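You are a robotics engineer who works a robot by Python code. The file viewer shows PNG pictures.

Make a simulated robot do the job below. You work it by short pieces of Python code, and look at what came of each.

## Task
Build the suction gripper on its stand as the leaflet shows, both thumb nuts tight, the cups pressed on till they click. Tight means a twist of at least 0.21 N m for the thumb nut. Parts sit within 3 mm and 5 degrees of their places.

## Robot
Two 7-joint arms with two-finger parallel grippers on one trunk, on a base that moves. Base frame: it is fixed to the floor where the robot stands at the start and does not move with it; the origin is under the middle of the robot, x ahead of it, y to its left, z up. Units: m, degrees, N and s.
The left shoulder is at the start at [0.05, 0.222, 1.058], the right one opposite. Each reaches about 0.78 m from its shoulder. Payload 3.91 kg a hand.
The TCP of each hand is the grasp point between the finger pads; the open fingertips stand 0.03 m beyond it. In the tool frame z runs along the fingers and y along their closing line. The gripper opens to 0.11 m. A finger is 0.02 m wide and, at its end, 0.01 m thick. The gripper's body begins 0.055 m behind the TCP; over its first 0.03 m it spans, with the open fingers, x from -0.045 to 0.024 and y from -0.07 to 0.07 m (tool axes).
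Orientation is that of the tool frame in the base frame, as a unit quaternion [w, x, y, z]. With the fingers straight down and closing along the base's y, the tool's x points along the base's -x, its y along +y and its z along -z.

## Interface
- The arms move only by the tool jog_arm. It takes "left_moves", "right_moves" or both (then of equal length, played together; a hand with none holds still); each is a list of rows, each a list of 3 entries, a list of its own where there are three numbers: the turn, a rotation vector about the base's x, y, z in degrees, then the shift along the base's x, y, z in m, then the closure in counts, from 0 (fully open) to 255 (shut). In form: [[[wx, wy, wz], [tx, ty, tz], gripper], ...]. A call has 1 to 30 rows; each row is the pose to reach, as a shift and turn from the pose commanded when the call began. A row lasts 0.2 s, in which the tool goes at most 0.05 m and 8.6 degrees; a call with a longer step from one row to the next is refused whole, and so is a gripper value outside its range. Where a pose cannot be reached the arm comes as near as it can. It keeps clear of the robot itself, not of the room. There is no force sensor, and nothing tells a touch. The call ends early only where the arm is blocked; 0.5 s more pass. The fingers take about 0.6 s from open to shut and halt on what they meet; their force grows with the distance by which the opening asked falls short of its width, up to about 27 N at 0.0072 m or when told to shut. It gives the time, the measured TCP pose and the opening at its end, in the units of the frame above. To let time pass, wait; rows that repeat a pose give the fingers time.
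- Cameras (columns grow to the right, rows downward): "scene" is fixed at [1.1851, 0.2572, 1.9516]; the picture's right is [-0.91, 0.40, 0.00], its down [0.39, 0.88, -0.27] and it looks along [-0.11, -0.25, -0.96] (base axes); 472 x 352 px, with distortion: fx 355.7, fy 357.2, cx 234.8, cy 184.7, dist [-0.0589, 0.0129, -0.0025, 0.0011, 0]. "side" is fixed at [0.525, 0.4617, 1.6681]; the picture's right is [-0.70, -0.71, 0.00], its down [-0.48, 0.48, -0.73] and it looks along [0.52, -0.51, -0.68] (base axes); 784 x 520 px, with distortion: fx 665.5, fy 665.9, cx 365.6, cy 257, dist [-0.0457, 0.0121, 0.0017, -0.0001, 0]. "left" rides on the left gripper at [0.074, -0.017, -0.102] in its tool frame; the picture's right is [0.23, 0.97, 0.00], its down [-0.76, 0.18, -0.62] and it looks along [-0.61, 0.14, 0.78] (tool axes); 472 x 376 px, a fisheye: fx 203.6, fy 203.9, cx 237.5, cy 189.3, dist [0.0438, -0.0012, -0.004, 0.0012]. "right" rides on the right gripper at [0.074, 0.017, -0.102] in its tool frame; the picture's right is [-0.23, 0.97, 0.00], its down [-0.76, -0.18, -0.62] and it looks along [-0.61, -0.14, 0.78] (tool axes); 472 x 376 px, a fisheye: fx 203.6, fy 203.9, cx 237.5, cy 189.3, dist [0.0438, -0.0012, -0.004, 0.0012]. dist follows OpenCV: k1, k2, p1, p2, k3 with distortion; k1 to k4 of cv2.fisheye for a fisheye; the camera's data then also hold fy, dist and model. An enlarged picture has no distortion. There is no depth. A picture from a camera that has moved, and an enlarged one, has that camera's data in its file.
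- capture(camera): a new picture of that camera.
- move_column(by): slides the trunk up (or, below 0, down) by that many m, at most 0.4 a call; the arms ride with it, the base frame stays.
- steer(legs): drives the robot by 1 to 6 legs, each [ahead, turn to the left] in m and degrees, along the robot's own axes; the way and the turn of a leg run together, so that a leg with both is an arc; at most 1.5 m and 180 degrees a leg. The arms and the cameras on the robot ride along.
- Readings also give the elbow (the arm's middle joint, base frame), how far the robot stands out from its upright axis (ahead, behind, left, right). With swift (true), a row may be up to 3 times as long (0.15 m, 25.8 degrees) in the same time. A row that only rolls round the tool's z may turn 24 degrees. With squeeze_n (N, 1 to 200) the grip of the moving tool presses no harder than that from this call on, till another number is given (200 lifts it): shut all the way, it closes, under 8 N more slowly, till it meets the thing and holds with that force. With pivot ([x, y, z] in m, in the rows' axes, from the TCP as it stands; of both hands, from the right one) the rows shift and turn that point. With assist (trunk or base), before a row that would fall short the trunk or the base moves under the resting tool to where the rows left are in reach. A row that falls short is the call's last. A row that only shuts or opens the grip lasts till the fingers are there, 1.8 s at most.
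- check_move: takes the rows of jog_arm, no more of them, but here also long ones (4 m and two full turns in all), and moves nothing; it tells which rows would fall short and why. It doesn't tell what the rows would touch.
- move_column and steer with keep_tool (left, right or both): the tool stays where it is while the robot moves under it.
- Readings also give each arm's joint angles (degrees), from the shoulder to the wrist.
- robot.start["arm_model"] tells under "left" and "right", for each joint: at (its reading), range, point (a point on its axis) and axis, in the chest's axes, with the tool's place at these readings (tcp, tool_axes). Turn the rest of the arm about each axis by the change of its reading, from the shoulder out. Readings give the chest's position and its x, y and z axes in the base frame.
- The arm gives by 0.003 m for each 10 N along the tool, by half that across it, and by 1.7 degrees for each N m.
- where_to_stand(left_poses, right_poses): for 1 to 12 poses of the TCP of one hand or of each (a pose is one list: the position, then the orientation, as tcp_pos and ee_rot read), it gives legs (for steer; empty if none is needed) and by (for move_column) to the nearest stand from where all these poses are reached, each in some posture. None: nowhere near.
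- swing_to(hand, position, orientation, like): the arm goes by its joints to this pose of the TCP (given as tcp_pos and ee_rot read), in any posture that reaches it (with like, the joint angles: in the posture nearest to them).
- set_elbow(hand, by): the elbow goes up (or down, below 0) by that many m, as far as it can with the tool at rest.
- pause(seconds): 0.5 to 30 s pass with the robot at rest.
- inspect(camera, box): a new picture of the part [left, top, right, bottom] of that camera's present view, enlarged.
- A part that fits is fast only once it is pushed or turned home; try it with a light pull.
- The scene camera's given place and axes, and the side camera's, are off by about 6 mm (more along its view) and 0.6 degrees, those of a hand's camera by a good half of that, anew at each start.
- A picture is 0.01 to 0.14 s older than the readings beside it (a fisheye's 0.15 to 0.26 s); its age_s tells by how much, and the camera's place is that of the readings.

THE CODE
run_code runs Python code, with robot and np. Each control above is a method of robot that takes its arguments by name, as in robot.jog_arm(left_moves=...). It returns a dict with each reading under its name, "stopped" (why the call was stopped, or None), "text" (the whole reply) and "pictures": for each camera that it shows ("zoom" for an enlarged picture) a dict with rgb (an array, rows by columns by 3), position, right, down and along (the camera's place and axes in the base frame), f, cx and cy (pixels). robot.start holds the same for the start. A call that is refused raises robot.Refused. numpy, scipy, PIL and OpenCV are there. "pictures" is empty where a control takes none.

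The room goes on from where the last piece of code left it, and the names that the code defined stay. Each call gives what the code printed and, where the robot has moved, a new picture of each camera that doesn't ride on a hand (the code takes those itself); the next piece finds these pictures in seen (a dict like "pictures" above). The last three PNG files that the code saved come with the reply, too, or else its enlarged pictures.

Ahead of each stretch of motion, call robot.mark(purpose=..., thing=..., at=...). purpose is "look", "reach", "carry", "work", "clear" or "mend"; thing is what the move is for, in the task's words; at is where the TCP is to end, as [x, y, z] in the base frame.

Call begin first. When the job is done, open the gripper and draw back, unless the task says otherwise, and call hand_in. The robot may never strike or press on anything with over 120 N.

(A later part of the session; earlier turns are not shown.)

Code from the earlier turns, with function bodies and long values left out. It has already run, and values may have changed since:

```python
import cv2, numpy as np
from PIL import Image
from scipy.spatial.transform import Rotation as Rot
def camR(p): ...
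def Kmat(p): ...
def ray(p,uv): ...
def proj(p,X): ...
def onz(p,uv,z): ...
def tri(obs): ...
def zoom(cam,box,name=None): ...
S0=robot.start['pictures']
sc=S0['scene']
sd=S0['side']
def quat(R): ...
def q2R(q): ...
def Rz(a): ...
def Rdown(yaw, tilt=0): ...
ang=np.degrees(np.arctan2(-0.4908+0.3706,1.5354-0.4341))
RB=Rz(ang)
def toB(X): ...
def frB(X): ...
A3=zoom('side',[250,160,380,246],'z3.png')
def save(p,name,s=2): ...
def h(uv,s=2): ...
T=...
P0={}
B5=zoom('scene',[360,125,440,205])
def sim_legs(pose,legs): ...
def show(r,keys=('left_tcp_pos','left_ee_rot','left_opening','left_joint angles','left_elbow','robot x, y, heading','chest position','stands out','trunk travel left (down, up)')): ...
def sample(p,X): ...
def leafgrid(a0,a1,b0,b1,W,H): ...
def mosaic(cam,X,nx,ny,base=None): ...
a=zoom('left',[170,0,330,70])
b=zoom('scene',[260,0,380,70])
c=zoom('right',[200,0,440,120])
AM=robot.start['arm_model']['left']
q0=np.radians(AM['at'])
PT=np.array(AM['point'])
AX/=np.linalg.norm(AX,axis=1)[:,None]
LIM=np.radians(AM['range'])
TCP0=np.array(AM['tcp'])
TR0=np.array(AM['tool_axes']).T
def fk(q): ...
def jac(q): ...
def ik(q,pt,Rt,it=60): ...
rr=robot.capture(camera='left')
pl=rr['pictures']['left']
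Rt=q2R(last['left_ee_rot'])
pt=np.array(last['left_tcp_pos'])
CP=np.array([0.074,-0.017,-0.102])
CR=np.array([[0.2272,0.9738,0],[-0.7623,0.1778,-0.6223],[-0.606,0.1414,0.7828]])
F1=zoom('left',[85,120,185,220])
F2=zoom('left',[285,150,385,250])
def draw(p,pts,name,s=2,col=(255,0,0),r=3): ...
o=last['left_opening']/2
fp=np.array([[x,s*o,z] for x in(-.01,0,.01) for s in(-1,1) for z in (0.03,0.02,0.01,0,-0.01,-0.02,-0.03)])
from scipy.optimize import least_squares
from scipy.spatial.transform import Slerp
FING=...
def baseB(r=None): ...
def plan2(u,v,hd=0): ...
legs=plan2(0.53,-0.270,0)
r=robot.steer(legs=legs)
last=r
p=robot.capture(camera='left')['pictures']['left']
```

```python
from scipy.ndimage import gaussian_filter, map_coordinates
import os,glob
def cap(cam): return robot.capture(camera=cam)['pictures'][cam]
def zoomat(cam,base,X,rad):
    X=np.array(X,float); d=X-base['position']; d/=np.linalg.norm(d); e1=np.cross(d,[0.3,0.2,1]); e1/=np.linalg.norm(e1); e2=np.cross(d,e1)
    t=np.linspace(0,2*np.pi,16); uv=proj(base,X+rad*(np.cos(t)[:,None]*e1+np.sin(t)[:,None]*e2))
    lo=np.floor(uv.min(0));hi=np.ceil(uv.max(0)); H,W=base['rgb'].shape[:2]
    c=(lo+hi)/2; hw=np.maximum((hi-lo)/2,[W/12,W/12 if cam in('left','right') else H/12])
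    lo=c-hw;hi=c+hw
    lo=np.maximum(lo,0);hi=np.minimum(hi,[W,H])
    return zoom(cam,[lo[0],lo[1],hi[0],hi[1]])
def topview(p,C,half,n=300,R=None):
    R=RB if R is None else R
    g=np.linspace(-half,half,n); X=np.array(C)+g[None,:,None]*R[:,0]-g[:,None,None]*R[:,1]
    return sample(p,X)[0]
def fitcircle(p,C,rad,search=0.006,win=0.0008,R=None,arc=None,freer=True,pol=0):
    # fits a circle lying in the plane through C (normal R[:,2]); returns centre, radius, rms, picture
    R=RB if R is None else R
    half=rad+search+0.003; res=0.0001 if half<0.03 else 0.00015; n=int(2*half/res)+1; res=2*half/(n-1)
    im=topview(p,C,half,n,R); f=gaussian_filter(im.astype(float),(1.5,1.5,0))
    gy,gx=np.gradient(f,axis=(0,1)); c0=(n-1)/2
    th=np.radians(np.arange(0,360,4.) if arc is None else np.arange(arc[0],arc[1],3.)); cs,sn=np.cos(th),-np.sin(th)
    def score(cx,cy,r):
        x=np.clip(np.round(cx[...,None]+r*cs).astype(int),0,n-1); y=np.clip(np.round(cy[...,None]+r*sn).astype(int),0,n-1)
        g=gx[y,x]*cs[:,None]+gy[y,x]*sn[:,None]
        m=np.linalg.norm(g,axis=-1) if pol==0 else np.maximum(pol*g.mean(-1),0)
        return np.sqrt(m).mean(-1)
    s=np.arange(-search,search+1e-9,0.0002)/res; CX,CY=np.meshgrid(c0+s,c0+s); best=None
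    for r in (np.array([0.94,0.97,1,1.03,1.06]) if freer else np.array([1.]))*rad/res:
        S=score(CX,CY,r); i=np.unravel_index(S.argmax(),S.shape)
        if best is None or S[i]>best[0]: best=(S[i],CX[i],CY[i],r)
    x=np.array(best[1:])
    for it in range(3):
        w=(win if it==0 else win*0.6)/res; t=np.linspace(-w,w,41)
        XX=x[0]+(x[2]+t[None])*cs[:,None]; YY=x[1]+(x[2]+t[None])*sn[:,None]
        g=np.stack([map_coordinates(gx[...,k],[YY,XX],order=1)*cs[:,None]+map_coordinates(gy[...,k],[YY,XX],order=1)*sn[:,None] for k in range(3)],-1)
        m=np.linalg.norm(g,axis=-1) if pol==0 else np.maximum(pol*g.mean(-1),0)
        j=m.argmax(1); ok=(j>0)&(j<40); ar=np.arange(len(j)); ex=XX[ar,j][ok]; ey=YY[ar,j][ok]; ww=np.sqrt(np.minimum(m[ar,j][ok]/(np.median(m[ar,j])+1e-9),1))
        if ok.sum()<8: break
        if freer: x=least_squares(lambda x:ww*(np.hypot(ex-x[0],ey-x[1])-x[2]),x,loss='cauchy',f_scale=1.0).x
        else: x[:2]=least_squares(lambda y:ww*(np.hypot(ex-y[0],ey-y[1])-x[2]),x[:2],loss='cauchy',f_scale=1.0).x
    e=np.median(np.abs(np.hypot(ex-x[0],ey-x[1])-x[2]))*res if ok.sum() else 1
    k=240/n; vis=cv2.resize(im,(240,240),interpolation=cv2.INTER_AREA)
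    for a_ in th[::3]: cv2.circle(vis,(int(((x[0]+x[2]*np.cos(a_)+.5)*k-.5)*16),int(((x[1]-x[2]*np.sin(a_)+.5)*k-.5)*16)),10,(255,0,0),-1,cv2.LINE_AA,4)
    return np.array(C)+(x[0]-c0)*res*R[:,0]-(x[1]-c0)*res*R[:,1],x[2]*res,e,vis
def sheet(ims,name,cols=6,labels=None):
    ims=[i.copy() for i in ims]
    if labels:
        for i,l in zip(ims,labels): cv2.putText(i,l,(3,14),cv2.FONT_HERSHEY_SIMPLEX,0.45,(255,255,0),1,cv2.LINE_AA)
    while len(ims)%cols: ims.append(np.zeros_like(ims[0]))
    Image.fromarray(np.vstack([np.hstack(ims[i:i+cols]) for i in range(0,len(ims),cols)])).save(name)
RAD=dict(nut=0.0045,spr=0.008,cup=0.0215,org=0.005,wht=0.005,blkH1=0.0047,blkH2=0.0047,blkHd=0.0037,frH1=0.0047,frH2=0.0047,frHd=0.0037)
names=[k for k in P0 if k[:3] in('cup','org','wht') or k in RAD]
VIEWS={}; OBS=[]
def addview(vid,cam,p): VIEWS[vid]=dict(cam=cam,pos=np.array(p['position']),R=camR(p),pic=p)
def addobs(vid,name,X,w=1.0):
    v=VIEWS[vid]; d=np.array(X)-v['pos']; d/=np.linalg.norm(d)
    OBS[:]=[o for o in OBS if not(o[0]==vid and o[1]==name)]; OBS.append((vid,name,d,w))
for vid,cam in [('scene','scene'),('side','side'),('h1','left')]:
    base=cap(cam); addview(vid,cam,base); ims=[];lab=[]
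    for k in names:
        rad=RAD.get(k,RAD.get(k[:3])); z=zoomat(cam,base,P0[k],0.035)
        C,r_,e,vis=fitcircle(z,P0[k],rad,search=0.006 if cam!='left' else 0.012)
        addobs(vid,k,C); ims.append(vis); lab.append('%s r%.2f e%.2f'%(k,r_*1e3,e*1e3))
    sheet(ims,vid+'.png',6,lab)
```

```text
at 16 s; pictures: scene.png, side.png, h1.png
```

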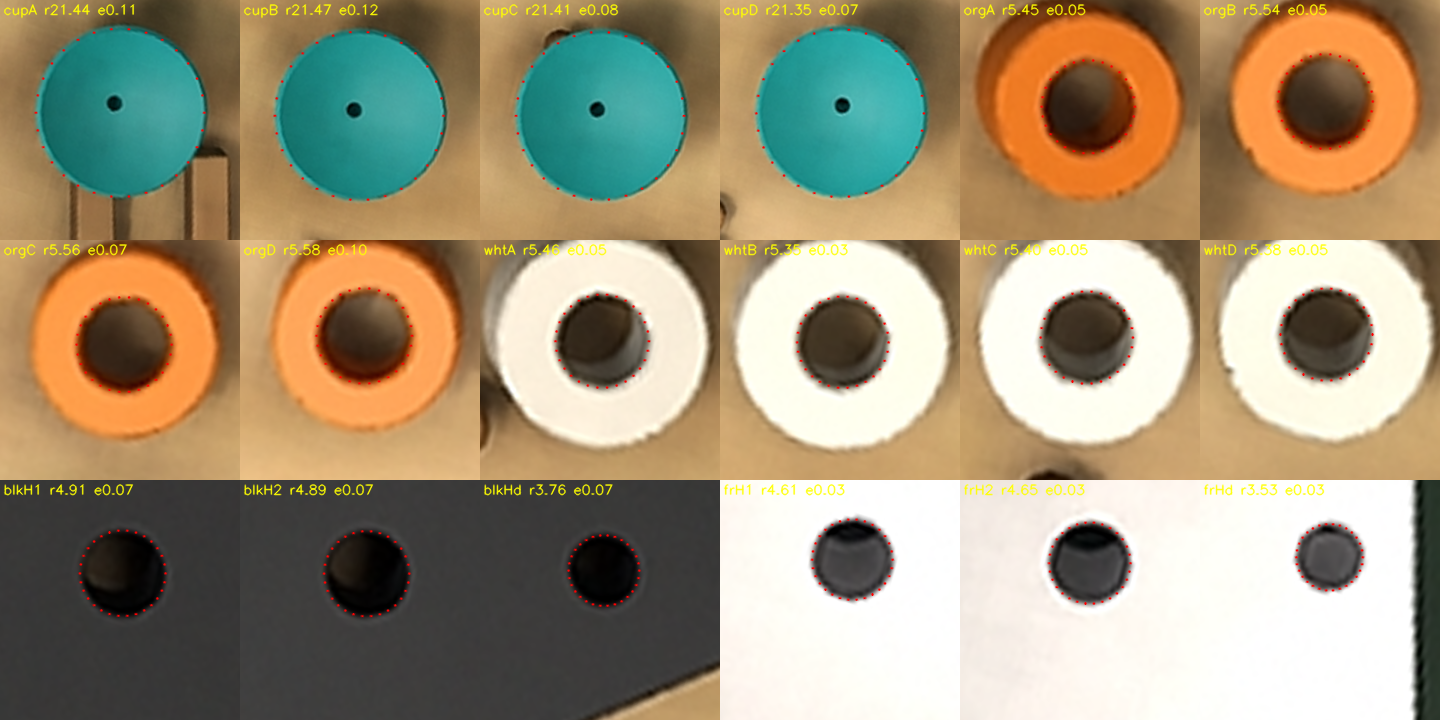

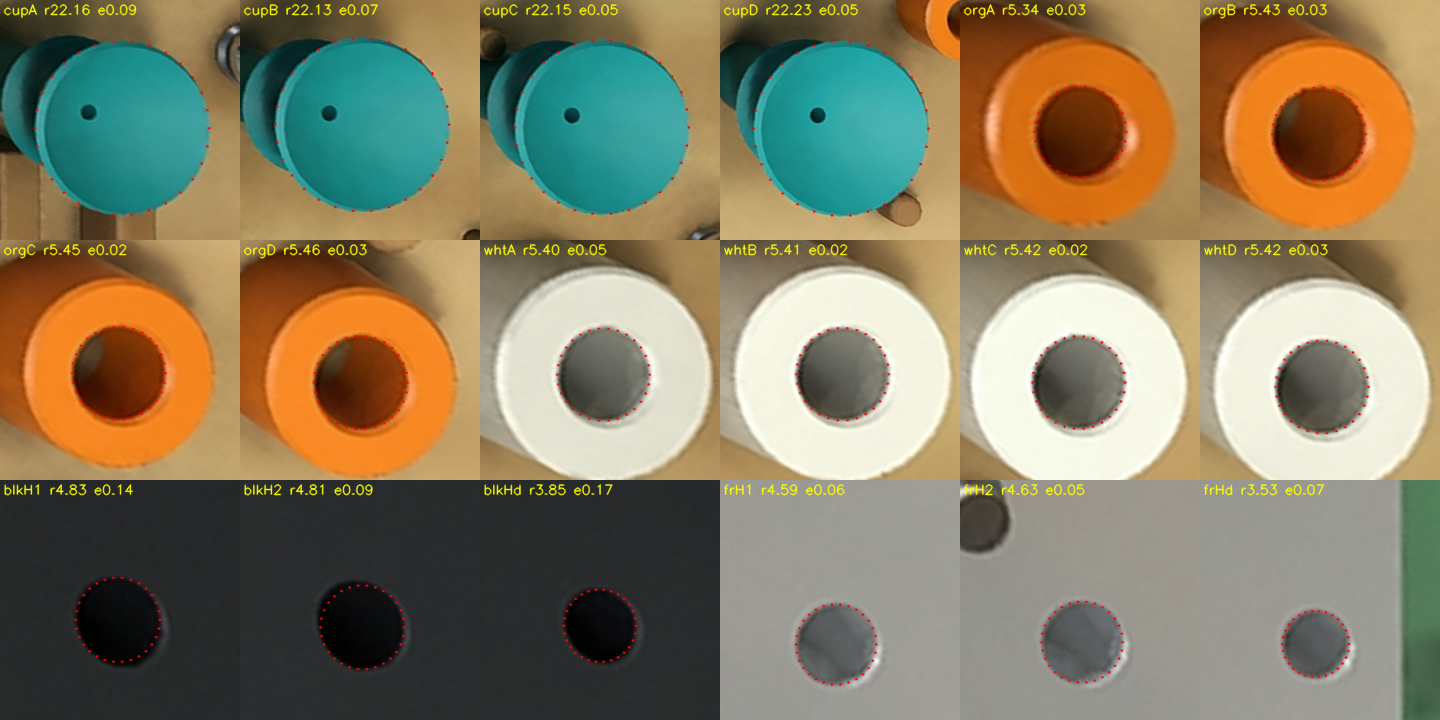

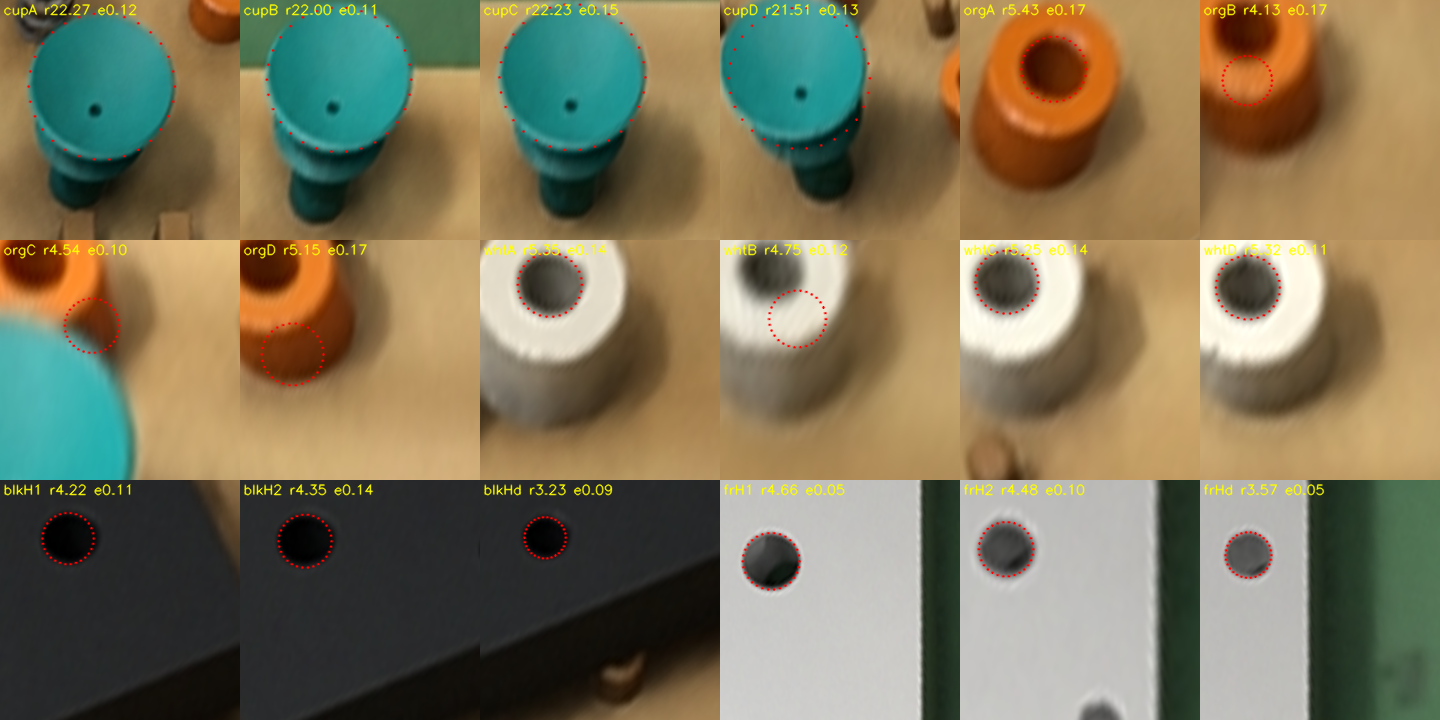

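```python
OBS[:]=[o for o in OBS if not(o[0]=='h1' and o[1] in('orgB','orgC','orgD','whtB','cupD'))]
from scipy.sparse import lil_matrix
PTS={k:v.copy() for k,v in P0.items()}
CAL=dict(scene=np.zeros(6),side=np.zeros(6),left=np.zeros(6)); VN={}
FIN=dict(zt=0.03,w=0.0095,b=0.001)
FOBS=[]
def addfing(base,p,uv,sg,op): FOBS.append((camR(base)@ray(p,uv),sg,op))
for p_,uv,sg,op in FING: addfing(pl,p_,uv,sg,op)
def camcorr(vid,cal=None,vn=None):
    # corrected position and rotation taking nominal base-frame directions to true ones
    cal=cal or CAL; vn=VN if vn is None else vn
    v=VIEWS[vid]; c=cal[v['cam']]; R=v['R']
    pos=v['pos']+c[:3]@R; D=Rot.from_rotvec(c[3:]@R).as_matrix()
    if vid in vn: pos=pos+vn[vid][:3]; D=Rot.from_rotvec(vn[vid][3:]).as_matrix()@D
    return pos,D
def corr(p,cam,vid=None):
    # picture with corrected camera data; vid: view of the same resting pose
    if vid is None:
        base=BASE[cam]; VIEWS['_']=dict(cam=cam,pos=np.array(base['position']),R=camR(base)); vid='_'
    pos,D=camcorr(vid); q=dict(p); q['position']=pos
    for k in('right','down','along'): q[k]=D@p[k]
    VIEWS.pop('_',None)
    return q
SAMEZ=[['cupA','cupB','cupC','cupD'],['orgA','orgB','orgC','orgD'],['whtA','whtB','whtC','whtD'],['frH1','frH2','frHd']]
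EXTRA=[]
def BA(verbose=True):
    pn=sorted({o[1] for o in OBS}); hv=sorted({o[0] for o in OBS if VIEWS[o[0]]['cam']=='left'})
    x0=np.r_[CAL['scene'],CAL['side'],CAL['left'],FIN['zt'],FIN['w'],FIN['b'],np.concatenate([VN.get(v,np.zeros(6)) for v in hv]),np.concatenate([PTS[k] for k in pn])]
    vids=sorted({o[0] for o in OBS}); vi=np.array([vids.index(o[0]) for o in OBS]); pi=np.array([pn.index(o[1]) for o in OBS]); dd=np.array([o[2] for o in OBS]); ww=np.array([o[3] for o in OBS])
    sig=np.array([dict(scene=1.5e-4,side=1.2e-4,left=5e-4)[VIEWS[o[0]]['cam']] for o in OBS])/ww
    e1=np.cross(dd,[1,0.3,0.]); e1/=np.linalg.norm(e1,axis=1)[:,None]; e2=np.cross(dd,e1)
    def unpack(x):
        cal=dict(scene=x[:6],side=x[6:12],left=x[12:18]); vn={v:x[21+6*i:27+6*i] for i,v in enumerate(hv)}
        return cal,vn,x[21+6*len(hv):].reshape(-1,3)
    def f(x,parts=False):
        cal,vn,P=unpack(x); cc=[camcorr(v,cal,vn) for v in vids]; pos=np.array([c[0] for c in cc])[vi]; D=np.array([c[1] for c in cc])[vi]
        d=np.einsum('nji,nj->ni',D,P[pi]-pos); L=np.linalg.norm(d,axis=1); d/=L[:,None]
        r1=np.c_[(d*e1).sum(1),(d*e2).sum(1)]; res=[(r1/sig[:,None]).ravel()]
        c=cal['left']; cp=CP+c[:3]@CR; Dl=Rot.from_rotvec(c[3:]).as_matrix(); fr=[]
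        for dc,sg,op in FOBS:
            X=np.array([sg[0]*x[19],sg[1]*(op/2+x[20]),x[18]]); t=Dl.T@(CR@(X-cp)); t/=np.linalg.norm(t); fr.append(np.cross(t,dc)/1.5e-3)
        res.append(np.ravel(fr))
        for k,s in(('scene',(0.006,0.008)),('side',(0.006,0.008)),('left',(0.002,0.005))): res.append(cal[k]/np.repeat(s,3))
        res.append([(x[18]-0.03)/0.0005,(x[19]-0.0095)/0.001,(x[20]-0.001)/0.0015])
        for v in hv: res.append(vn[v]/np.repeat([0.0005,0.001],3))
        for g in SAMEZ:
            z=np.array([P[pn.index(k),2] for k in g if k in pn])
            if len(z)>1: res.append((z-z.mean())/0.0001)
        for fn in EXTRA: res.append(np.atleast_1d(fn(lambda k:P[pn.index(k)])))
        res.append(((P-np.array([PTS[k] for k in pn]))/0.05).ravel())
        if parts: return r1*L[:,None],np.array(fr)*1.5e-3
        return np.concatenate(res)
    def ff(x):
        r=f(x); n=2*len(OBS); r[:n]=np.sign(r[:n])*np.sqrt(8*(np.sqrt(1+r[:n]**2/4)-1)); return r
    s=least_squares(ff,x0,x_scale=1e-3,max_nfev=30); cal,vn,P=unpack(s.x)
    CAL.update({k:v.copy() for k,v in cal.items()}); VN.update({k:v.copy() for k,v in vn.items()}); PTS.update({k:P[i].copy() for i,k in enumerate(pn)}); FIN.update(zt=s.x[18],w=s.x[19],b=s.x[20])
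    r1,fr=f(s.x,True)
    if verbose:
        cov=np.sqrt(np.diag(np.linalg.inv(s.jac.T@s.jac)))
        for i,k in enumerate(CAL): print(k,(CAL[k][:3]*1e3).round(1),np.degrees(CAL[k][3:]).round(2),'+-',(cov[6*i:6*i+3]*1e3).round(1),np.degrees(cov[6*i+3:6*i+6]).round(2))
        print('fingers',{k:round(float(v),5) for k,v in FIN.items()},(np.linalg.norm(fr,axis=1)*160).round(2))
        for i,v in enumerate(vids):
            m=np.where(vi==i)[0]; e=np.linalg.norm(r1[m],axis=1)*1e3; print(v,len(m),'med %.2f max %.2f %s'%(np.median(e),e.max(),OBS[m[e.argmax()]][1]),(VN[v]*1e3).round(1) if v in VN else '')
BA()
for k in names: print(k,toB(PTS[k]))
```

```text
scene [  3.6  -4.2 -10.4] [0.05 0.18 0.11] +- [4.  3.4 3.4] [0.15 0.19 0.14]
side [-0.5 -2.   4.4] [ 0.03 -0.03  0.22] +- [3.  3.  4.2] [0.08 0.12 0.11]
left [ 1.5 -1.4  2.2] [-0.08  0.03  0.21] +- [0.5 0.5 1.7] [0.14 0.15 0.1 ]
fingers {'zt': 0.02993, 'w': 0.0098, 'b': 0.00236} [0.17 0.11 0.14 0.08]
h1 13 med 0.19 max 0.45 cupB [ 0.   0.  -0.1  0.  -0.1  0. ]
scene 18 med 0.09 max 0.34 cupD 
side 18 med 0.06 max 0.19 cupD 
cupA [0.9503 0.3882 0.89  ]
cupB [0.9345 0.5128 0.8899]
cupC [0.8462 0.4927 0.89  ]
cupD [0.66   0.4581 0.89  ]
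orgA [0.9966 0.442  0.8703]
orgB [0.7094 0.4767 0.8703]
orgC [0.66   0.5128 0.8703]
orgD [0.6179 0.4087 0.8703]
whtA [0.8568 0.4371 0.8723]
whtB [0.758  0.4813 0.8723]
whtC [0.7013 0.3788 0.8723]
whtD [0.7107 0.3258 0.8723]
blkH1 [0.8492 0.3194 0.8758]
blkH2 [0.7978 0.2975 0.8762]
blkHd [0.8293 0.2948 0.8778]
frH1 [0.6861 0.09   0.8639]
frH2 [0.6862 0.1459 0.8638]
frHd [0.701  0.118  0.8639]
at 16 s; pictures: none, as the robot has not moved
```

```python
def Rtool(yaw,tilt=0): return RB@Rdown(yaw,tilt)
def cnt(op): return float(np.clip(255*(1-op/0.11),0,255))
CMD=dict(p=np.array(last['left_tcp_pos']),R=q2R(last['left_ee_rot']),g=0.)
def sync(r):
    global last; last=r
    c=cap('left'); Rm=camR(c).T@CR; U,_,Vt=np.linalg.svd(Rm); Rm=U@Vt
    Ra=Rot.from_matrix(np.array([Rm,q2R(r['left_ee_rot'])])).mean().as_matrix()
    return (np.array(r['left_tcp_pos'])+c['position']-Rm@CP)/2,Ra
def mkpath(wps,vmax=0.04,wmax=7.5,blend=0.04,p0=None,R0_=None,g0=None,acc=2.0):
    # wps: list of (pos in base frame, R or None, grip or None[, speed]); returns list of (p,R,g), one per row
    P=[CMD['p'] if p0 is None else p0]; Rs=[CMD['R'] if R0_ is None else R0_]; G=[CMD['g'] if g0 is None else g0]; V=[]
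    for w in wps:
        P.append(np.array(w[0],float)); Rs.append(Rs[-1] if w[1] is None else w[1]); G.append(G[-1] if w[2] is None else w[2]); V.append(w[3] if len(w)>3 else vmax)
    P=np.array(P); n=len(wps); L=np.linalg.norm(np.diff(P,axis=0),axis=1)
    A=np.array([np.degrees(Rot.from_matrix(Rs[i+1]@Rs[i].T).magnitude()) for i in range(n)])
    Tseg=np.maximum(np.maximum(L/np.array(V),A/wmax),1e-3); K=np.r_[0,np.cumsum(Tseg)]
    sl=Slerp(K,Rot.from_matrix(np.array(Rs)))
    # moving average in time rounds the corners and eases start and end
    N=int(np.ceil(K[-1]+acc)); sc_=(K[-1]+acc)/N; out=[]
    for i in range(1,N+1):
        ts=np.clip(i*sc_-np.linspace(0,acc,21),0,K[-1])
        p=np.array([np.interp(ts,K,P[:,k]).mean() for k in range(3)]); R=sl(ts).mean().as_matrix(); g=np.interp(min(i*sc_,K[-1]),K,G)
        out.append((p,R,float(g)))
    out[-1]=(P[-1],Rs[-1],G[-1])
    return out
def torows(path):
    return [[np.degrees(Rot.from_matrix(R@CMD['R'].T).as_rotvec()).round(3).tolist(),(p-CMD['p']).round(5).tolist(),int(round(g))] for p,R,g in path]
def play(path,verbose=True,**kw):
    global last
    for i in range(0,len(path),30):
        ch=path[i:i+30]; r=robot.jog_arm(left_moves=torows(ch),**kw); last=r
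        CMD.update(p=np.array(ch[-1][0]),R=ch[-1][1],g=ch[-1][2])
        extra=[l for l in r['text'].split('\n') if l.split(':')[0] not in r and l.split(':')[0]!='text']
        if r['stopped'] or extra: print('!!',r['stopped'],extra)
        if r['stopped']: break
    if verbose: st_(r)
    return r
def st_(r):
    Rm=q2R(r['left_ee_rot']); e=np.degrees(Rot.from_matrix(Rm@CMD['R'].T).as_rotvec())@RB
    print('t %.1f tcpB'%r['time_s'],toB(r['left_tcp_pos']),'err mm',((np.array(r['left_tcp_pos'])-CMD['p'])@RB*1e3).round(1),'deg',e.round(2),'open',r['left_opening'])
    print('   q',r['left_joint angles'],'elbowB',toB(r['left_elbow']).round(3),'base',baseB(r).round(3),'chestz',r['chest position'][2])
def check(path):
    idx=list(range(len(path)))[::max(1,len(path)//12)]+[len(path)-1]
    r=robot.check_move(left_moves=torows([path[i] for i in sorted(set(idx))])); print('check:',r['text'].replace('\n',' | '))
bc=(PTS['blkH1']+PTS['blkH2'])/2; ax_=toB(PTS['blkH1'])-toB(PTS['blkH2']); byaw=np.degrees(np.arctan2(ax_[1],ax_[0])); print(toB(bc),byaw)
path=mkpath([(bc+[0,0,0.085],Rtool(byaw),cnt(0.08))]); print(len(path)); check(path)
```

```text
[0.8235 0.3085 0.876 ] 23.091962687020942
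15
check: every row is in reach
at 16 s; pictures: scene, side
```

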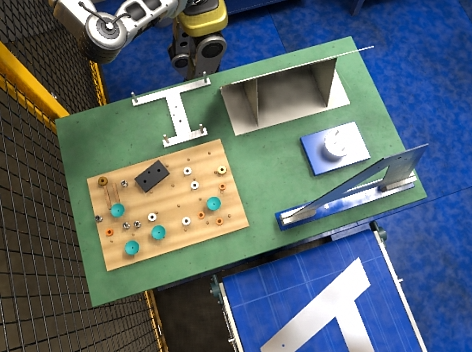

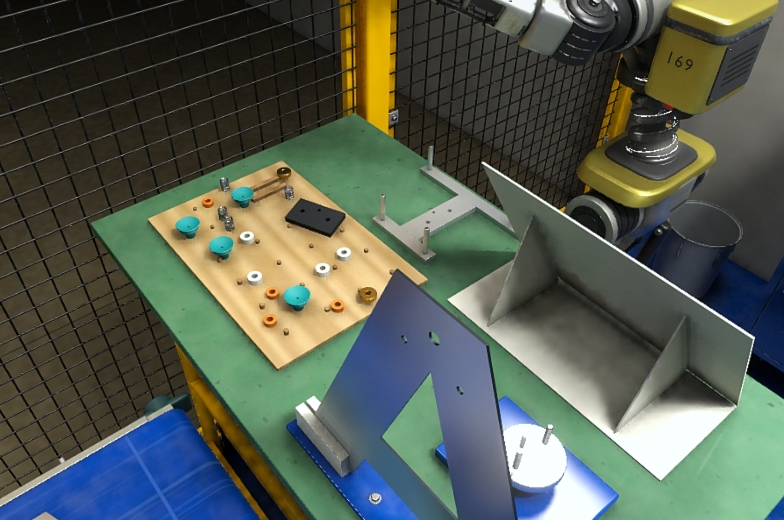

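```python
r=play(path)
BASE={k:cap(k) for k in('left','scene','side')}
save(BASE['left'],'l.png')
z=zoomat('side',BASE['side'],CMD['p']+[0,0,0.05],0.17); save(z,'z1.png',1)
```

```text
t 19.6 tcpB [0.8223 0.3086 0.9577] err mm [-1.2  0.2 -3.3] deg [-0.06  0.22 -0.18] open 0.0793
   q [91.6, 99.9, -105.7, 92.1, -90.7, 76.2, -164.9] elbowB [0.549 0.251 1.22 ] base [ 0.536 -0.268  0.229] chestz 1.2264
at 20 s; pictures: scene, side, l.png, z1.png
```

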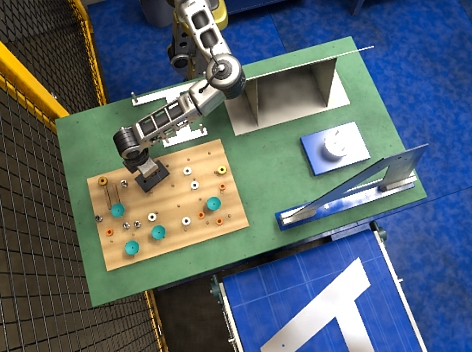

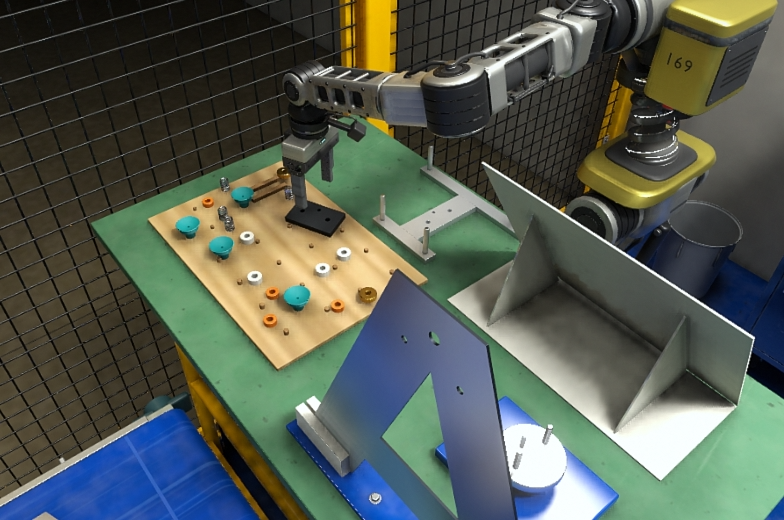

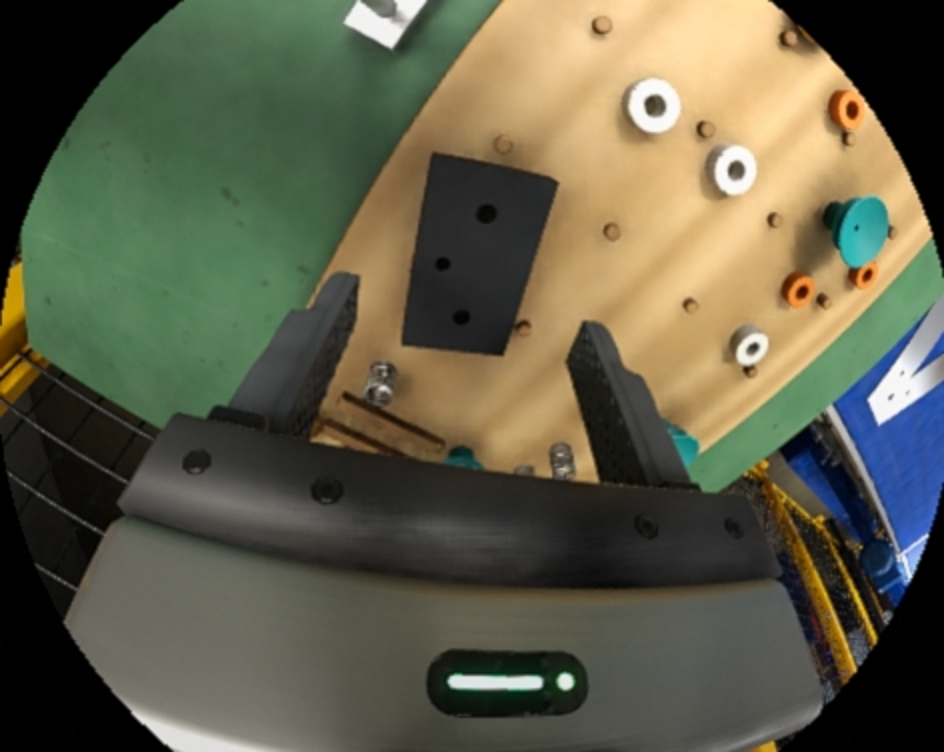

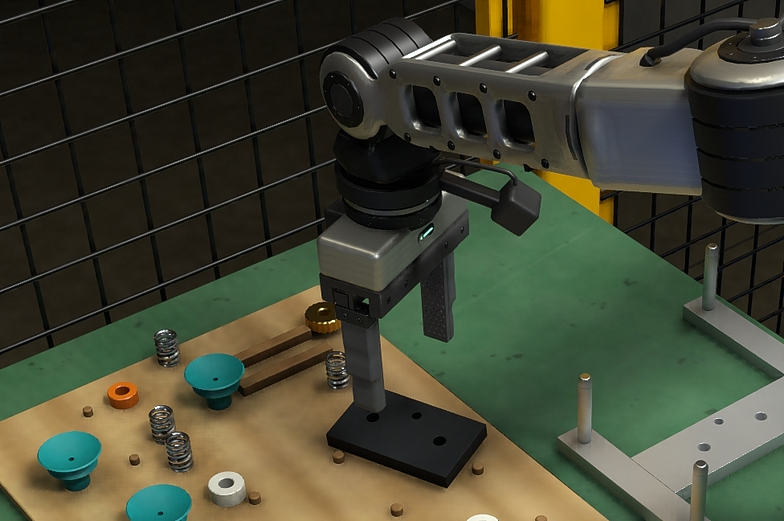

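```python
RAD.update(org=0.0054,wht=0.0054,blkH1=0.0047,blkH2=0.0047,blkHd=0.0036,frH1=0.0046,frH2=0.0046,frHd=0.0036)
def addobs_c(vid,name,X,w=1.0):
    pos,D=camcorr(vid); d=D.T@(np.array(X)-pos); d/=np.linalg.norm(d)
    OBS[:]=[o for o in OBS if not(o[0]==vid and o[1]==name)]; OBS.append((vid,name,d,w))
def zc(vid,X,rad):
    v=VIEWS[vid]; base=v['pic']; pos,D=camcorr(vid); Xn=v['pos']+D.T@(np.array(X)-pos)
    return corr(zoomat(v['cam'],base,Xn,rad),v['cam'],vid)
def observe(vid,ks,search=0.004,out=None,Rs={}):
    ims=[];lab=[]
    for k in ks:
        rad=RAD.get(k,RAD.get(k[:3])); z=zc(vid,PTS[k],rad+0.012)
        C,r_,e,vis=fitcircle(z,PTS[k],rad,search=search,R=Rs.get(k)); addobs_c(vid,k,C,0.4 if k[:3]=='cup' else 1); ims.append(vis); lab.append('%s r%.2f e%.2f'%(k,r_*1e3,e*1e3))
    if out: sheet([cv2.resize(i,(160,160),interpolation=cv2.INTER_AREA) for i in ims],out,6,[l.replace(' e','/') for l in lab])
def pix(vid,p,name,uv,w=0.5):
    # p: corrected picture
    addobs_c(vid,name,p['position']+ray(p,uv),w)
    if name not in PTS: PTS[name]=onz(p,uv,0.87)
addview('h2','left',BASE['left'])
observe('h2',['blkH1','blkH2','blkHd','whtB','whtC','whtD','orgB','orgD','cupD'],out='z1.png')
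Z=zc('h2',bc,0.068); save(Z,'z2.png')
F1=zoom('left',[140,120,220,200]); F2=zoom('left',[260,140,340,220])
Image.fromarray(np.hstack([F1['rgb'],F2['rgb']])).save('z3.png')
```

```text
at 20 s; pictures: z1.png, z2.png, z3.png
```

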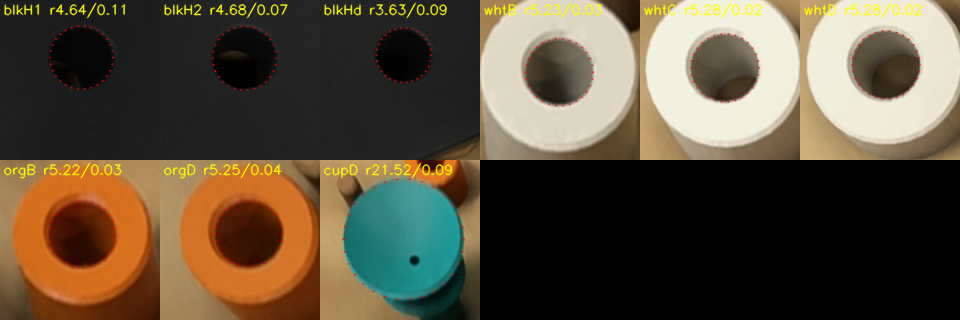

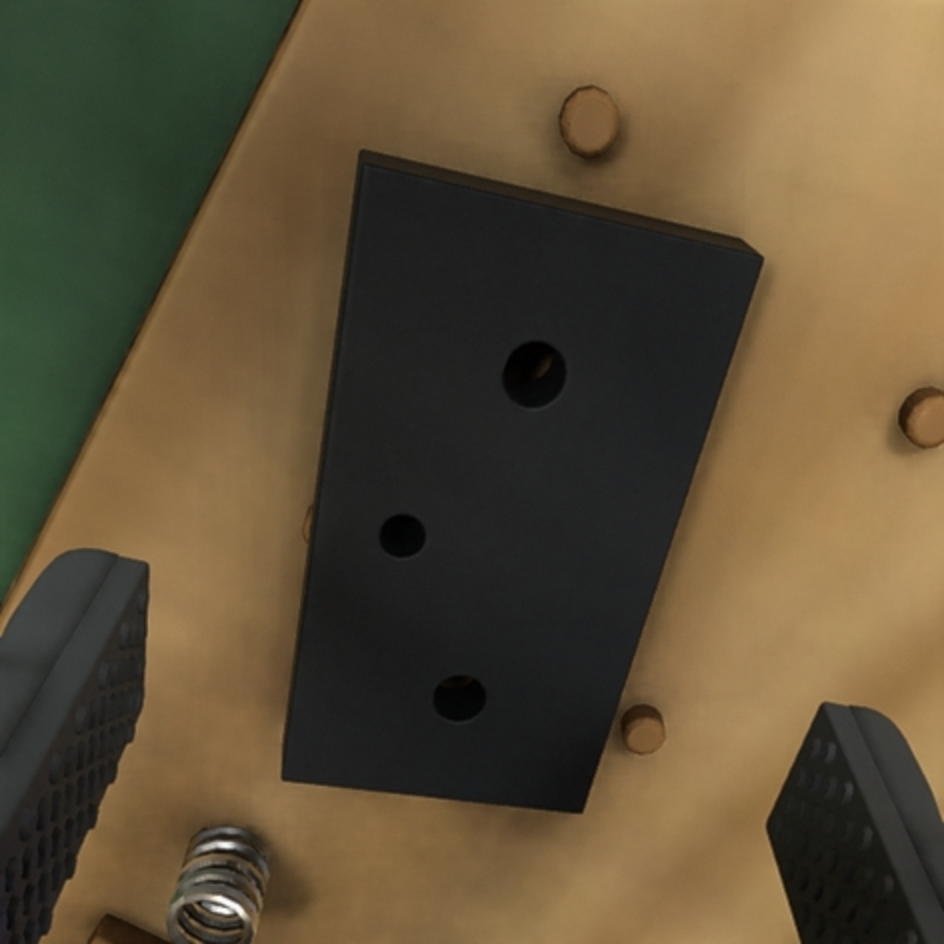

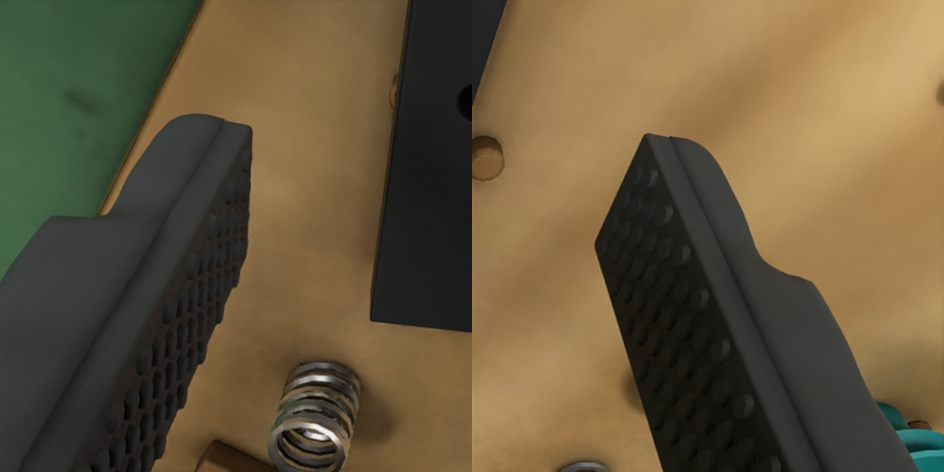

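```python
for k,uv in dict(blkC1=(283,779),blkC2=(364,165),blkC3=(763,258),blkC4=(584,813)).items(): pix('h2',Z,k,h(uv))
for k in ['blkC1','blkC2','blkC3','blkC4','stud1','stud2','dowel','stud1b','stud2b','frP1','frP3','frP4','frP3b','nutA','nutB','sprA','sprB','sprC','sprD']:
    for (p_,uv),vid in zip(T[k],('scene','side')): addobs(vid,k,p_['position']+ray(p_,uv),0.4)
addfing(BASE['left'],F1,(251,126),(1,-1),0.0793); addfing(BASE['left'],F2,(646-472,133),(1,1),0.0793); addfing(BASE['left'],F2,(595-472,246),(-1,1),0.0793)
BA()
def fitplane(P):
    P=np.array(P); c=P.mean(0); n=np.linalg.svd(P-c)[2][2]; return c,n*np.sign(n[2])
ks=['blkC1','blkC2','blkC3','blkC4','blkH1','blkH2','blkHd']
for k in ks+['whtD','orgD','cupD','frH1','stud1','stud2','dowel','stud1b','stud2b','frP3','frP3b','nutA','nutB']: print(k,toB(PTS[k]))
c,n=fitplane([PTS[k] for k in ks]); print(n@RB,np.degrees(np.arccos(n[2])))
print([np.linalg.norm(PTS['blkC%d'%i]-PTS['blkC%d'%(i%4+1)]).round(4) for i in range(1,5)],np.linalg.norm(PTS['blkH1']-PTS['blkH2']))
A3c=corr(A3,'side','side')
# thickness from the side view: bottom corners below C3, C4
for k,uv in (('blkC3',(486,468)),('blkC4',(214,372))):
    print(k,least_squares(lambda t:proj(A3c,PTS[k]-t[0]*n)-uv,[0.01]).x)
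```

```text
scene [  3.1  -2.1 -17.3] [-0.09  0.29 -0.08] +- [2.7 2.6 1.8] [0.12 0.13 0.1 ]
side [ 0.2  1.9 -3.1] [ 0.01 -0.23  0.11] +- [2.1 1.7 2. ] [0.07 0.09 0.08]
left [ 1.3 -1.9  4.3] [-0.16  0.1   0.32] +- [0.3 0.4 1.2] [0.09 0.09 0.07]
fingers {'zt': 0.02985, 'w': 0.00971, 'b': 0.0014} [0.16 0.26 0.17 0.18 0.12 0.19 0.17]
h1 13 med 0.21 max 0.46 cupB [ 0.2  0.2 -0.2 -0.1 -0.6  0.9]
h2 13 med 0.04 max 0.22 cupD [-0.2 -0.3  0.1  0.3  0.6 -1.4]
scene 37 med 0.19 max 1.23 frP3b 
side 37 med 0.09 max 0.74 frP3b 
blkC1 [0.8824 0.3061 0.8746]
blkC2 [0.7909 0.2668 0.8748]
blkC3 [0.7684 0.3195 0.8676]
blkC4 [0.8594 0.3588 0.8684]
blkH1 [0.8513 0.3238 0.8716]
blkH2 [0.7996 0.3016 0.872 ]
blkHd [0.8313 0.2989 0.8736]
whtD [0.7117 0.3297 0.868 ]
orgD [0.6179 0.4129 0.8659]
cupD [0.6603 0.4628 0.8857]
frH1 [0.6875 0.0924 0.8597]
stud1 [0.221  0.3712 0.9454]
stud2 [0.2209 0.4275 0.945 ]
dowel [0.236  0.3991 0.9313]
stud1b [0.2201 0.3721 0.9091]
stud2b [0.2196 0.4287 0.9097]
frP3 [0.7475 0.211  0.9172]
frP3b [0.7475 0.2107 0.8587]
nutA [0.9828 0.2796 0.8715]
nutB [0.6031 0.3603 0.8712]
[-0.0479  0.1074  0.9931] 6.754056642823873
[np.float64(0.0996), np.float64(0.0577), np.float64(0.0992), np.float64(0.0578)] 0.05627424560652268
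blkC3 [0.0102]
blkC4 [0.0114]
at 20 s; pictures: none, as the robot has not moved
```

```python
def toolpose(vid):
    v=VIEWS[vid]; R=v['R'].T@CR; U,_,Vt=np.linalg.svd(R); R=U@Vt; p=v['pos']-R@CP
    if vid in VN:
        D=Rot.from_rotvec(VN[vid][3:]).as_matrix(); p=v['pos']+VN[vid][:3]-D@R@CP; R=D@R
    return p,R
OFF=dict(p=np.zeros(3),R=np.eye(3))
def setoff(vid):
    p,R=toolpose(vid); OFF['p']=CMD['p']-p; OFF['R']=CMD['R']@R.T
    print('off mm',(OFF['p']@RB*1e3).round(1),np.degrees(Rot.from_matrix(OFF['R']).as_rotvec()@RB).round(2))
def W(p,R=None,g=None,v=None):
    w=[np.array(p)+OFF['p'],None if R is None else OFF['R']@R,g]
    return tuple(w+([v] if v else []))
def grip(g,n=1,**kw): return play([(CMD['p'],CMD['R'],g)]*n,**kw)
setoff('h2')
top=np.mean([PTS['blkC%d'%i] for i in range(1,5)],0)
xl=PTS['blkC1']+PTS['blkC4']-PTS['blkC2']-PTS['blkC3']; xl-=n*(xl@n); xl/=np.linalg.norm(xl)
Rg=np.c_[-xl,np.cross(-n,-xl),-n]; pg=top+n*(0.03-0.008)
print(toB(pg))
path=mkpath([W(pg+n*0.025,Rg,cnt(0.069),0.025),W(pg,Rg,cnt(0.069),0.012)])
r=play(path)
r=grip(255)
def snap(vid):
    p=cap('left'); addview(vid,'left',p); BASE['left']=p; return p
p=snap('h3'); Z=zc('h3',top,0.062); save(Z,'z1.png',1.5)
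save(zc('side',top,0.07),'z2.png',1)
```

```text
off mm [ 0.4 -0.5  2.8] [ 0.03 -0.29  0.23]
[0.8242 0.3152 0.8932]
t 21.6 tcpB [0.8235 0.3137 0.8963] err mm [-1.1 -0.9  0.3] deg [0.04 0.04 0.14] open 0.0693
   q [127.5, 100.9, -146.7, 83.0, -87.5, 68.3, -172.8] elbowB [0.555 0.251 1.185] base [ 0.536 -0.268  0.229] chestz 1.2273
t 22.8 tcpB [0.8235 0.3138 0.8965] err mm [-1.1 -0.8  0.5] deg [0.04 0.04 0.14] open 0.0575
   q [127.5, 101.0, -146.6, 83.0, -87.5, 68.3, -172.8] elbowB [0.555 0.251 1.185] base [ 0.536 -0.268  0.229] chestz 1.2273
at 23 s; pictures: scene, side, z1.png, z2.png
```

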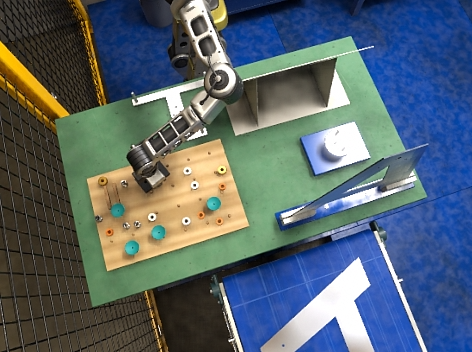

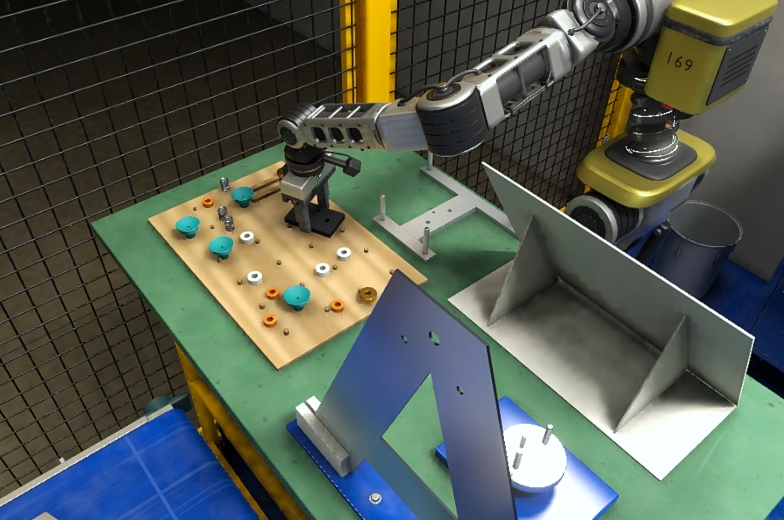

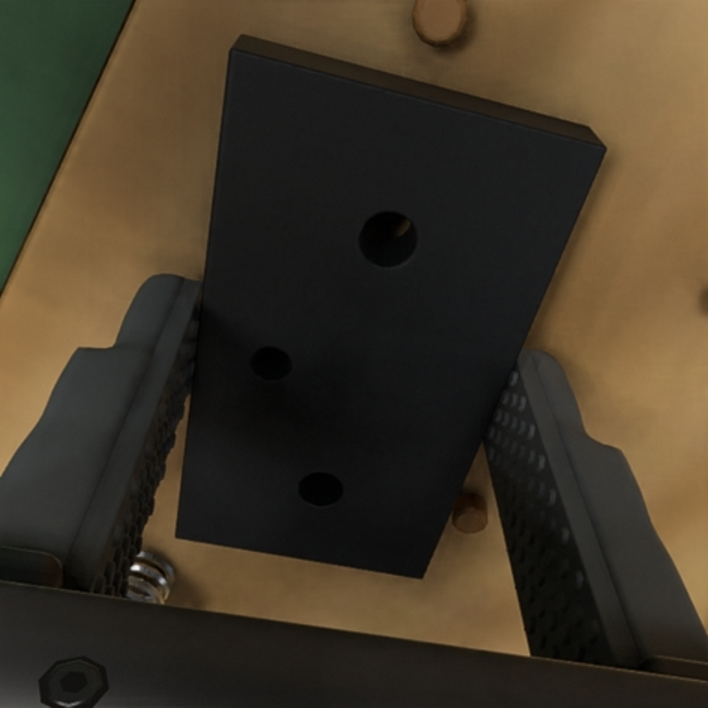

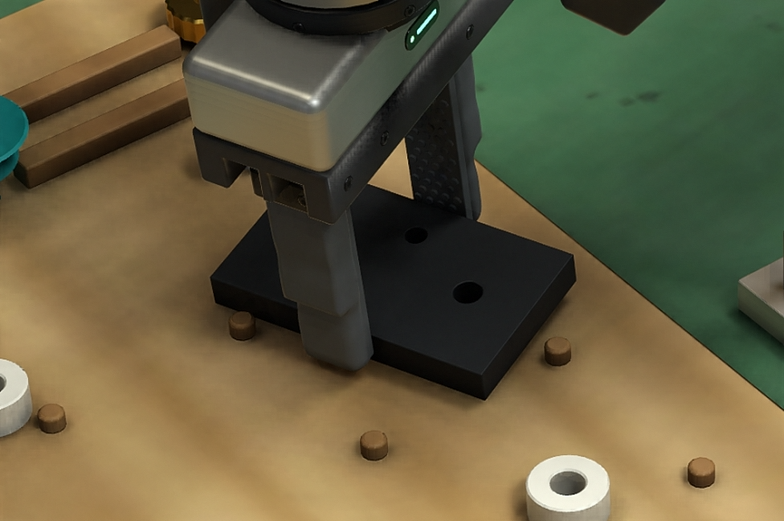

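```python
def chest(r=None):
    r=r or last; return np.array(r['chest position']),np.array(r['chest axes']).T
def track(q,poses,ch,Wt=None,sub=4,null=None):
    cp,cR=ch; Wi=np.eye(7) if Wt is None else np.diag(1/np.array(Wt,float)); out=[]; q=q.copy()
    for p,R,*_ in poses:
        pt=cR.T@(p-cp); Rt=cR.T@R
        for _ in range(40):
            p_,R_,pts,J=jac(q); e=np.r_[pt-p_,Rot.from_matrix(Rt@R_.T).as_rotvec()]
            if np.linalg.norm(e)<1e-4: break
            Wl=Wi.copy()
            for k in range(3):
                dq=Wl@J.T@np.linalg.solve(J@Wl@J.T+1e-5*np.eye(6),e); dq*=min(1,0.03/np.abs(dq).max())
                bad=((q+dq>LIM[:,1])|(q+dq<LIM[:,0]))&(np.diag(Wl)>1e-6)
                if not bad.any(): break
                Wl[bad,bad]=1e-8
            q=np.clip(q+dq,LIM[:,0],LIM[:,1])
        out.append(q.copy())
    return np.array(out)
ch=chest()
qa=np.radians([113.2, 42.4, -73.7, 104.1, -63.3, 115.2, -109.6]); qb=np.radians([91.6, 99.9, -105.7, 92.1, -90.7, 76.2, -164.9]); qc=np.radians(last['left_joint angles'])
def pose_of(q,ch): p,R,pts,_=fk(q); return ch[0]+ch[1]@p,ch[1]@R,ch[0]+pts@ch[1].T
pa,Ra,_=pose_of(qa,ch); pb,Rb,_=pose_of(qb,ch); pc,Rc,_=pose_of(qc,ch)
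for Wt in (None,[4,4,2,2,1,1,1]):
    Q=track(qa,mkpath([(pb,Rb,0)],p0=pa,R0_=Ra),ch,Wt); print(np.degrees(Q[-1]).round(1),toB(pose_of(Q[-1],ch)[2][3]))
    Q=track(qb,mkpath([(pc,Rc,0)],p0=pb,R0_=Rb,vmax=0.01),ch,Wt); print(np.degrees(Q[-1]).round(1),toB(pose_of(Q[-1],ch)[2][3]))
def swivel(q):
    _,_,pts,_=fk(q); s,e,w=pts[1],pts[3],pts[5]; a=(w-s)/np.linalg.norm(w-s); up=np.array([0,0,1.])-a*a[2]; up/=np.linalg.norm(up); o=np.cross(up,a)
    return np.degrees(np.arctan2((e-s)@o,(e-s)@up))
print('swivel',swivel(qa),swivel(qb),swivel(qc))
E=pose_of(qc,ch)[2][3]
Zs=zc('side',E+[0,0,-0.03],0.12); draw(Zs,[E,E+[0,0,-0.05],E+[0,0,0.05]],'z1.png',1)
print(fk(qc)[3][3]@ch[1].T@RB)
scc=corr(sc,'scene','scene'); sdc=corr(sd,'side','side')
print('leaf',toB(tri([(scc,(373,47)),(sdc,(754,336))])[0]),toB(tri([(scc,(232,83)),(sdc,(483,162))])[0]))
print('A',toB(tri([(scc,(387,157)),(sdc,(398,270))])[0]),toB(tri([(scc,(429,145)),(sdc,(488,346))])[0]))
```

```text
[  83.3   99.6  -99.    92.1  -89.3   74.7 -164.9] [0.5527 0.2523 1.2277]
[ 128.8  101.7 -147.    83.9  -88.7   69.1 -172. ] [0.5547 0.2492 1.183 ]
[  92.2   99.9 -106.2   92.1  -90.8   76.3 -164.9] [0.5508 0.252  1.2205]
[ 127.8  101.5 -146.4   83.9  -88.3   68.7 -172. ] [0.5551 0.2495 1.1845]
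swivel 96.87593917325468 80.12113438586991 79.27865824526994
[-0.3146 -0.1604 -0.9356]
leaf [0.1031 0.2181 1.1146] [0.5214 0.2114 1.1141]
A [0.297  0.5692 1.2811] [0.1949 0.5689 1.2765]
at 23 s; pictures: z1.png
```

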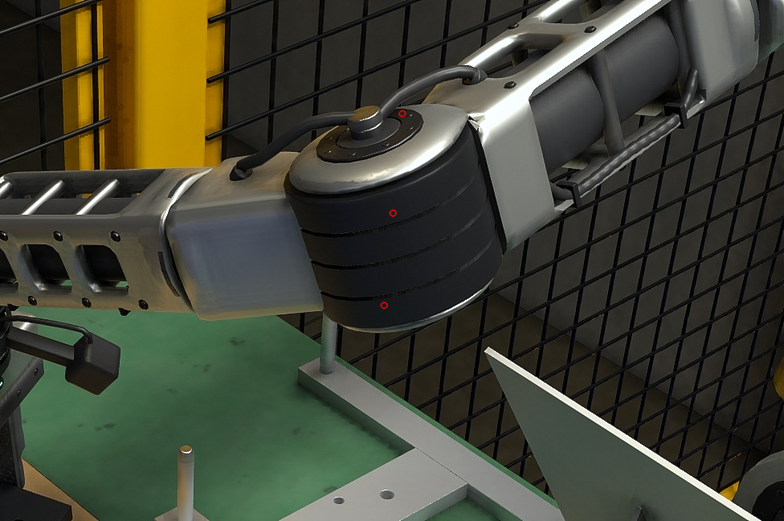

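```python
g1=np.linspace(0,1,43); g2=np.linspace(0,1,31)
LEAF=np.array([[0.103+a*0.42,0.216-b*0.15,1.115-b*0.265] for a in g1 for b in g2]+[[u,0.19+a*0.07*b,1.06-b*0.21] for u in(0.19,0.44) for a in (0,.5,1) for b in g2])
APL=np.array([[(0.195-0.17*b)+a*(0.102+0.36*b),0.565,1.28-b*0.42] for a in g1 for b in np.linspace(0,1,43)])
from scipy.spatial import cKDTree
KL,KA=cKDTree(LEAF),cKDTree(APL)
GB=np.array([[x,y,z] for x in(-0.045,-0.01,0.024) for y in(-0.07,-0.035,0,0.035,0.07) for z in(-0.055,-0.085,-0.11)]+[[x,y,z] for x in(0.06,0.098) for y in(-0.037,0.003) for z in(-0.09,-0.125)])
def clear(q,ch):
    p,R,pts=pose_of(q,ch); t=np.linspace(0,1,12)[:,None]
    arm=toB(np.r_[pts[1]+t*(pts[3]-pts[1]),pts[3]+t*(pts[5]-pts[3]),pts[5]+t*(p-R[:,2]*0.11-pts[5])]); rad=np.r_[np.full(11,0.045),0.058,0.058,np.full(11,0.042),np.full(12,0.045)]
    gb=toB(p+GB@R.T)
    return dict(leaf=min((KL.query(arm)[0]-rad).min(),KL.query(gb)[0].min()),A=min((KA.query(arm)[0]-rad).min(),KA.query(gb)[0].min()),umax=max((arm[:,0]+rad).max(),gb[:,0].max()))
def chest_at(u,v,hd=0,z=None): return frB([u,v,z or last['chest position'][2]]),Rz(hd+ang)
def sim(path,q=None,ch=None,label=''):
    q=np.radians(last['left_joint angles']) if q is None else q; ch=ch or chest()
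    Q=track(q,path,ch,[4,4,2,2,1,1,1]); c=[clear(x,ch) for x in Q]
    err=max(np.linalg.norm(pose_of(x,ch)[0]-w[0])+0.1*Rot.from_matrix(pose_of(x,ch)[1]@w[1].T).magnitude() for x,w in zip(Q,path))
    m=np.degrees(np.minimum(Q-LIM[:,0],LIM[:,1]-Q)).min(0)
    print(label,'q',np.degrees(Q[-1]).round(0),'sw %.0f'%swivel(Q[-1]),'elb',toB(pose_of(Q[-1],ch)[2][3]).round(3),'minlim J%d %.0f'%(m.argmin()+1,m.min()),'leaf %.3f A %.3f umax %.3f err %.4f'%(min(x['leaf'] for x in c),min(x['A'] for x in c),max(x['umax'] for x in c),err))
    return Q[-1]
def simdrive(q,u0,u1,v=-0.268,hd=0):
    c=[clear(q,chest_at(u,v,hd)) for u in np.linspace(u0,u1,25)]; print('  drive leaf %.3f A %.3f umax %.3f'%(min(x['leaf'] for x in c),min(x['A'] for x in c),max(x['umax'] for x in c)))
def simelbow(q,ch,by):
    p,R,pts=pose_of(q,ch); z0=pts[3][2]; q=q.copy()
    for _ in range(400):
        _,_,pts,J=jac(q); nv=np.linalg.svd(J)[2][-1]; dz=fk(q+1e-3*nv)[2][3][2]-pts[3][2]
        if abs(dz)<2e-6 or pose_of(q,ch)[2][3][2]-z0>=by: break
        q=track(q+0.01*nv*np.sign(dz),[(p,R)],ch)[-1]
    print('  elbow',np.degrees(q).round(0),'sw %.0f'%swivel(q),toB(pose_of(q,ch)[2][3]).round(3)); return q
pc_=frB([0.745,0.40,1.02])
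path=mkpath([(CMD['p']+[0,0,0.035],None,255,0.02),(pc_,Rtool(90),255,0.03)])
q1=sim(path,label='lift'); simdrive(q1,0.536,0.0)
for by in (0.06,0.1):
    q2=simelbow(q1,chest(),by); simdrive(q2,0.536,0.0)
    ch2=chest_at(0.08,-0.268); p2,R2,_=pose_of(q2,ch2)
    q3=sim(mkpath([(frB([0.22,0.40,0.99]),R2,255),(frB([0.22,0.40,0.943]),R2,255)],p0=p2,R0_=R2),q2,ch2,'place')
```

```text
lift q [ 129.  113. -113.   81. -106.  101. -121.] sw 110 elb [0.512 0.237 1.16 ] minlim J7 0 leaf -0.009 A 0.286 umax 0.891 err 0.0039
  drive leaf -0.009 A 0.122 umax 0.819
  elbow [  93.  109.  -95.   81.  -91.   88. -119.] sw 89 [0.503 0.243 1.221]
  drive leaf 0.051 A 0.122 umax 0.819
place q [  93.  118. -109.   83.  -89.   73. -125.] sw 78 elb [0.006 0.225 1.215] minlim J6 28 leaf 0.061 A 0.120 umax 0.355 err 0.0001
  elbow [  68.  110.  -82.   81.  -81.   79. -120.] sw 76 [0.508 0.242 1.26 ]
  drive leaf 0.084 A 0.122 umax 0.819
place q [  68.  115. -100.   83.  -75.   61. -127.] sw 60 elb [0.027 0.231 1.266] minlim J2 30 leaf 0.084 A 0.120 umax 0.355 err 0.0000
at 23 s; pictures: none, as the robot has not moved
```

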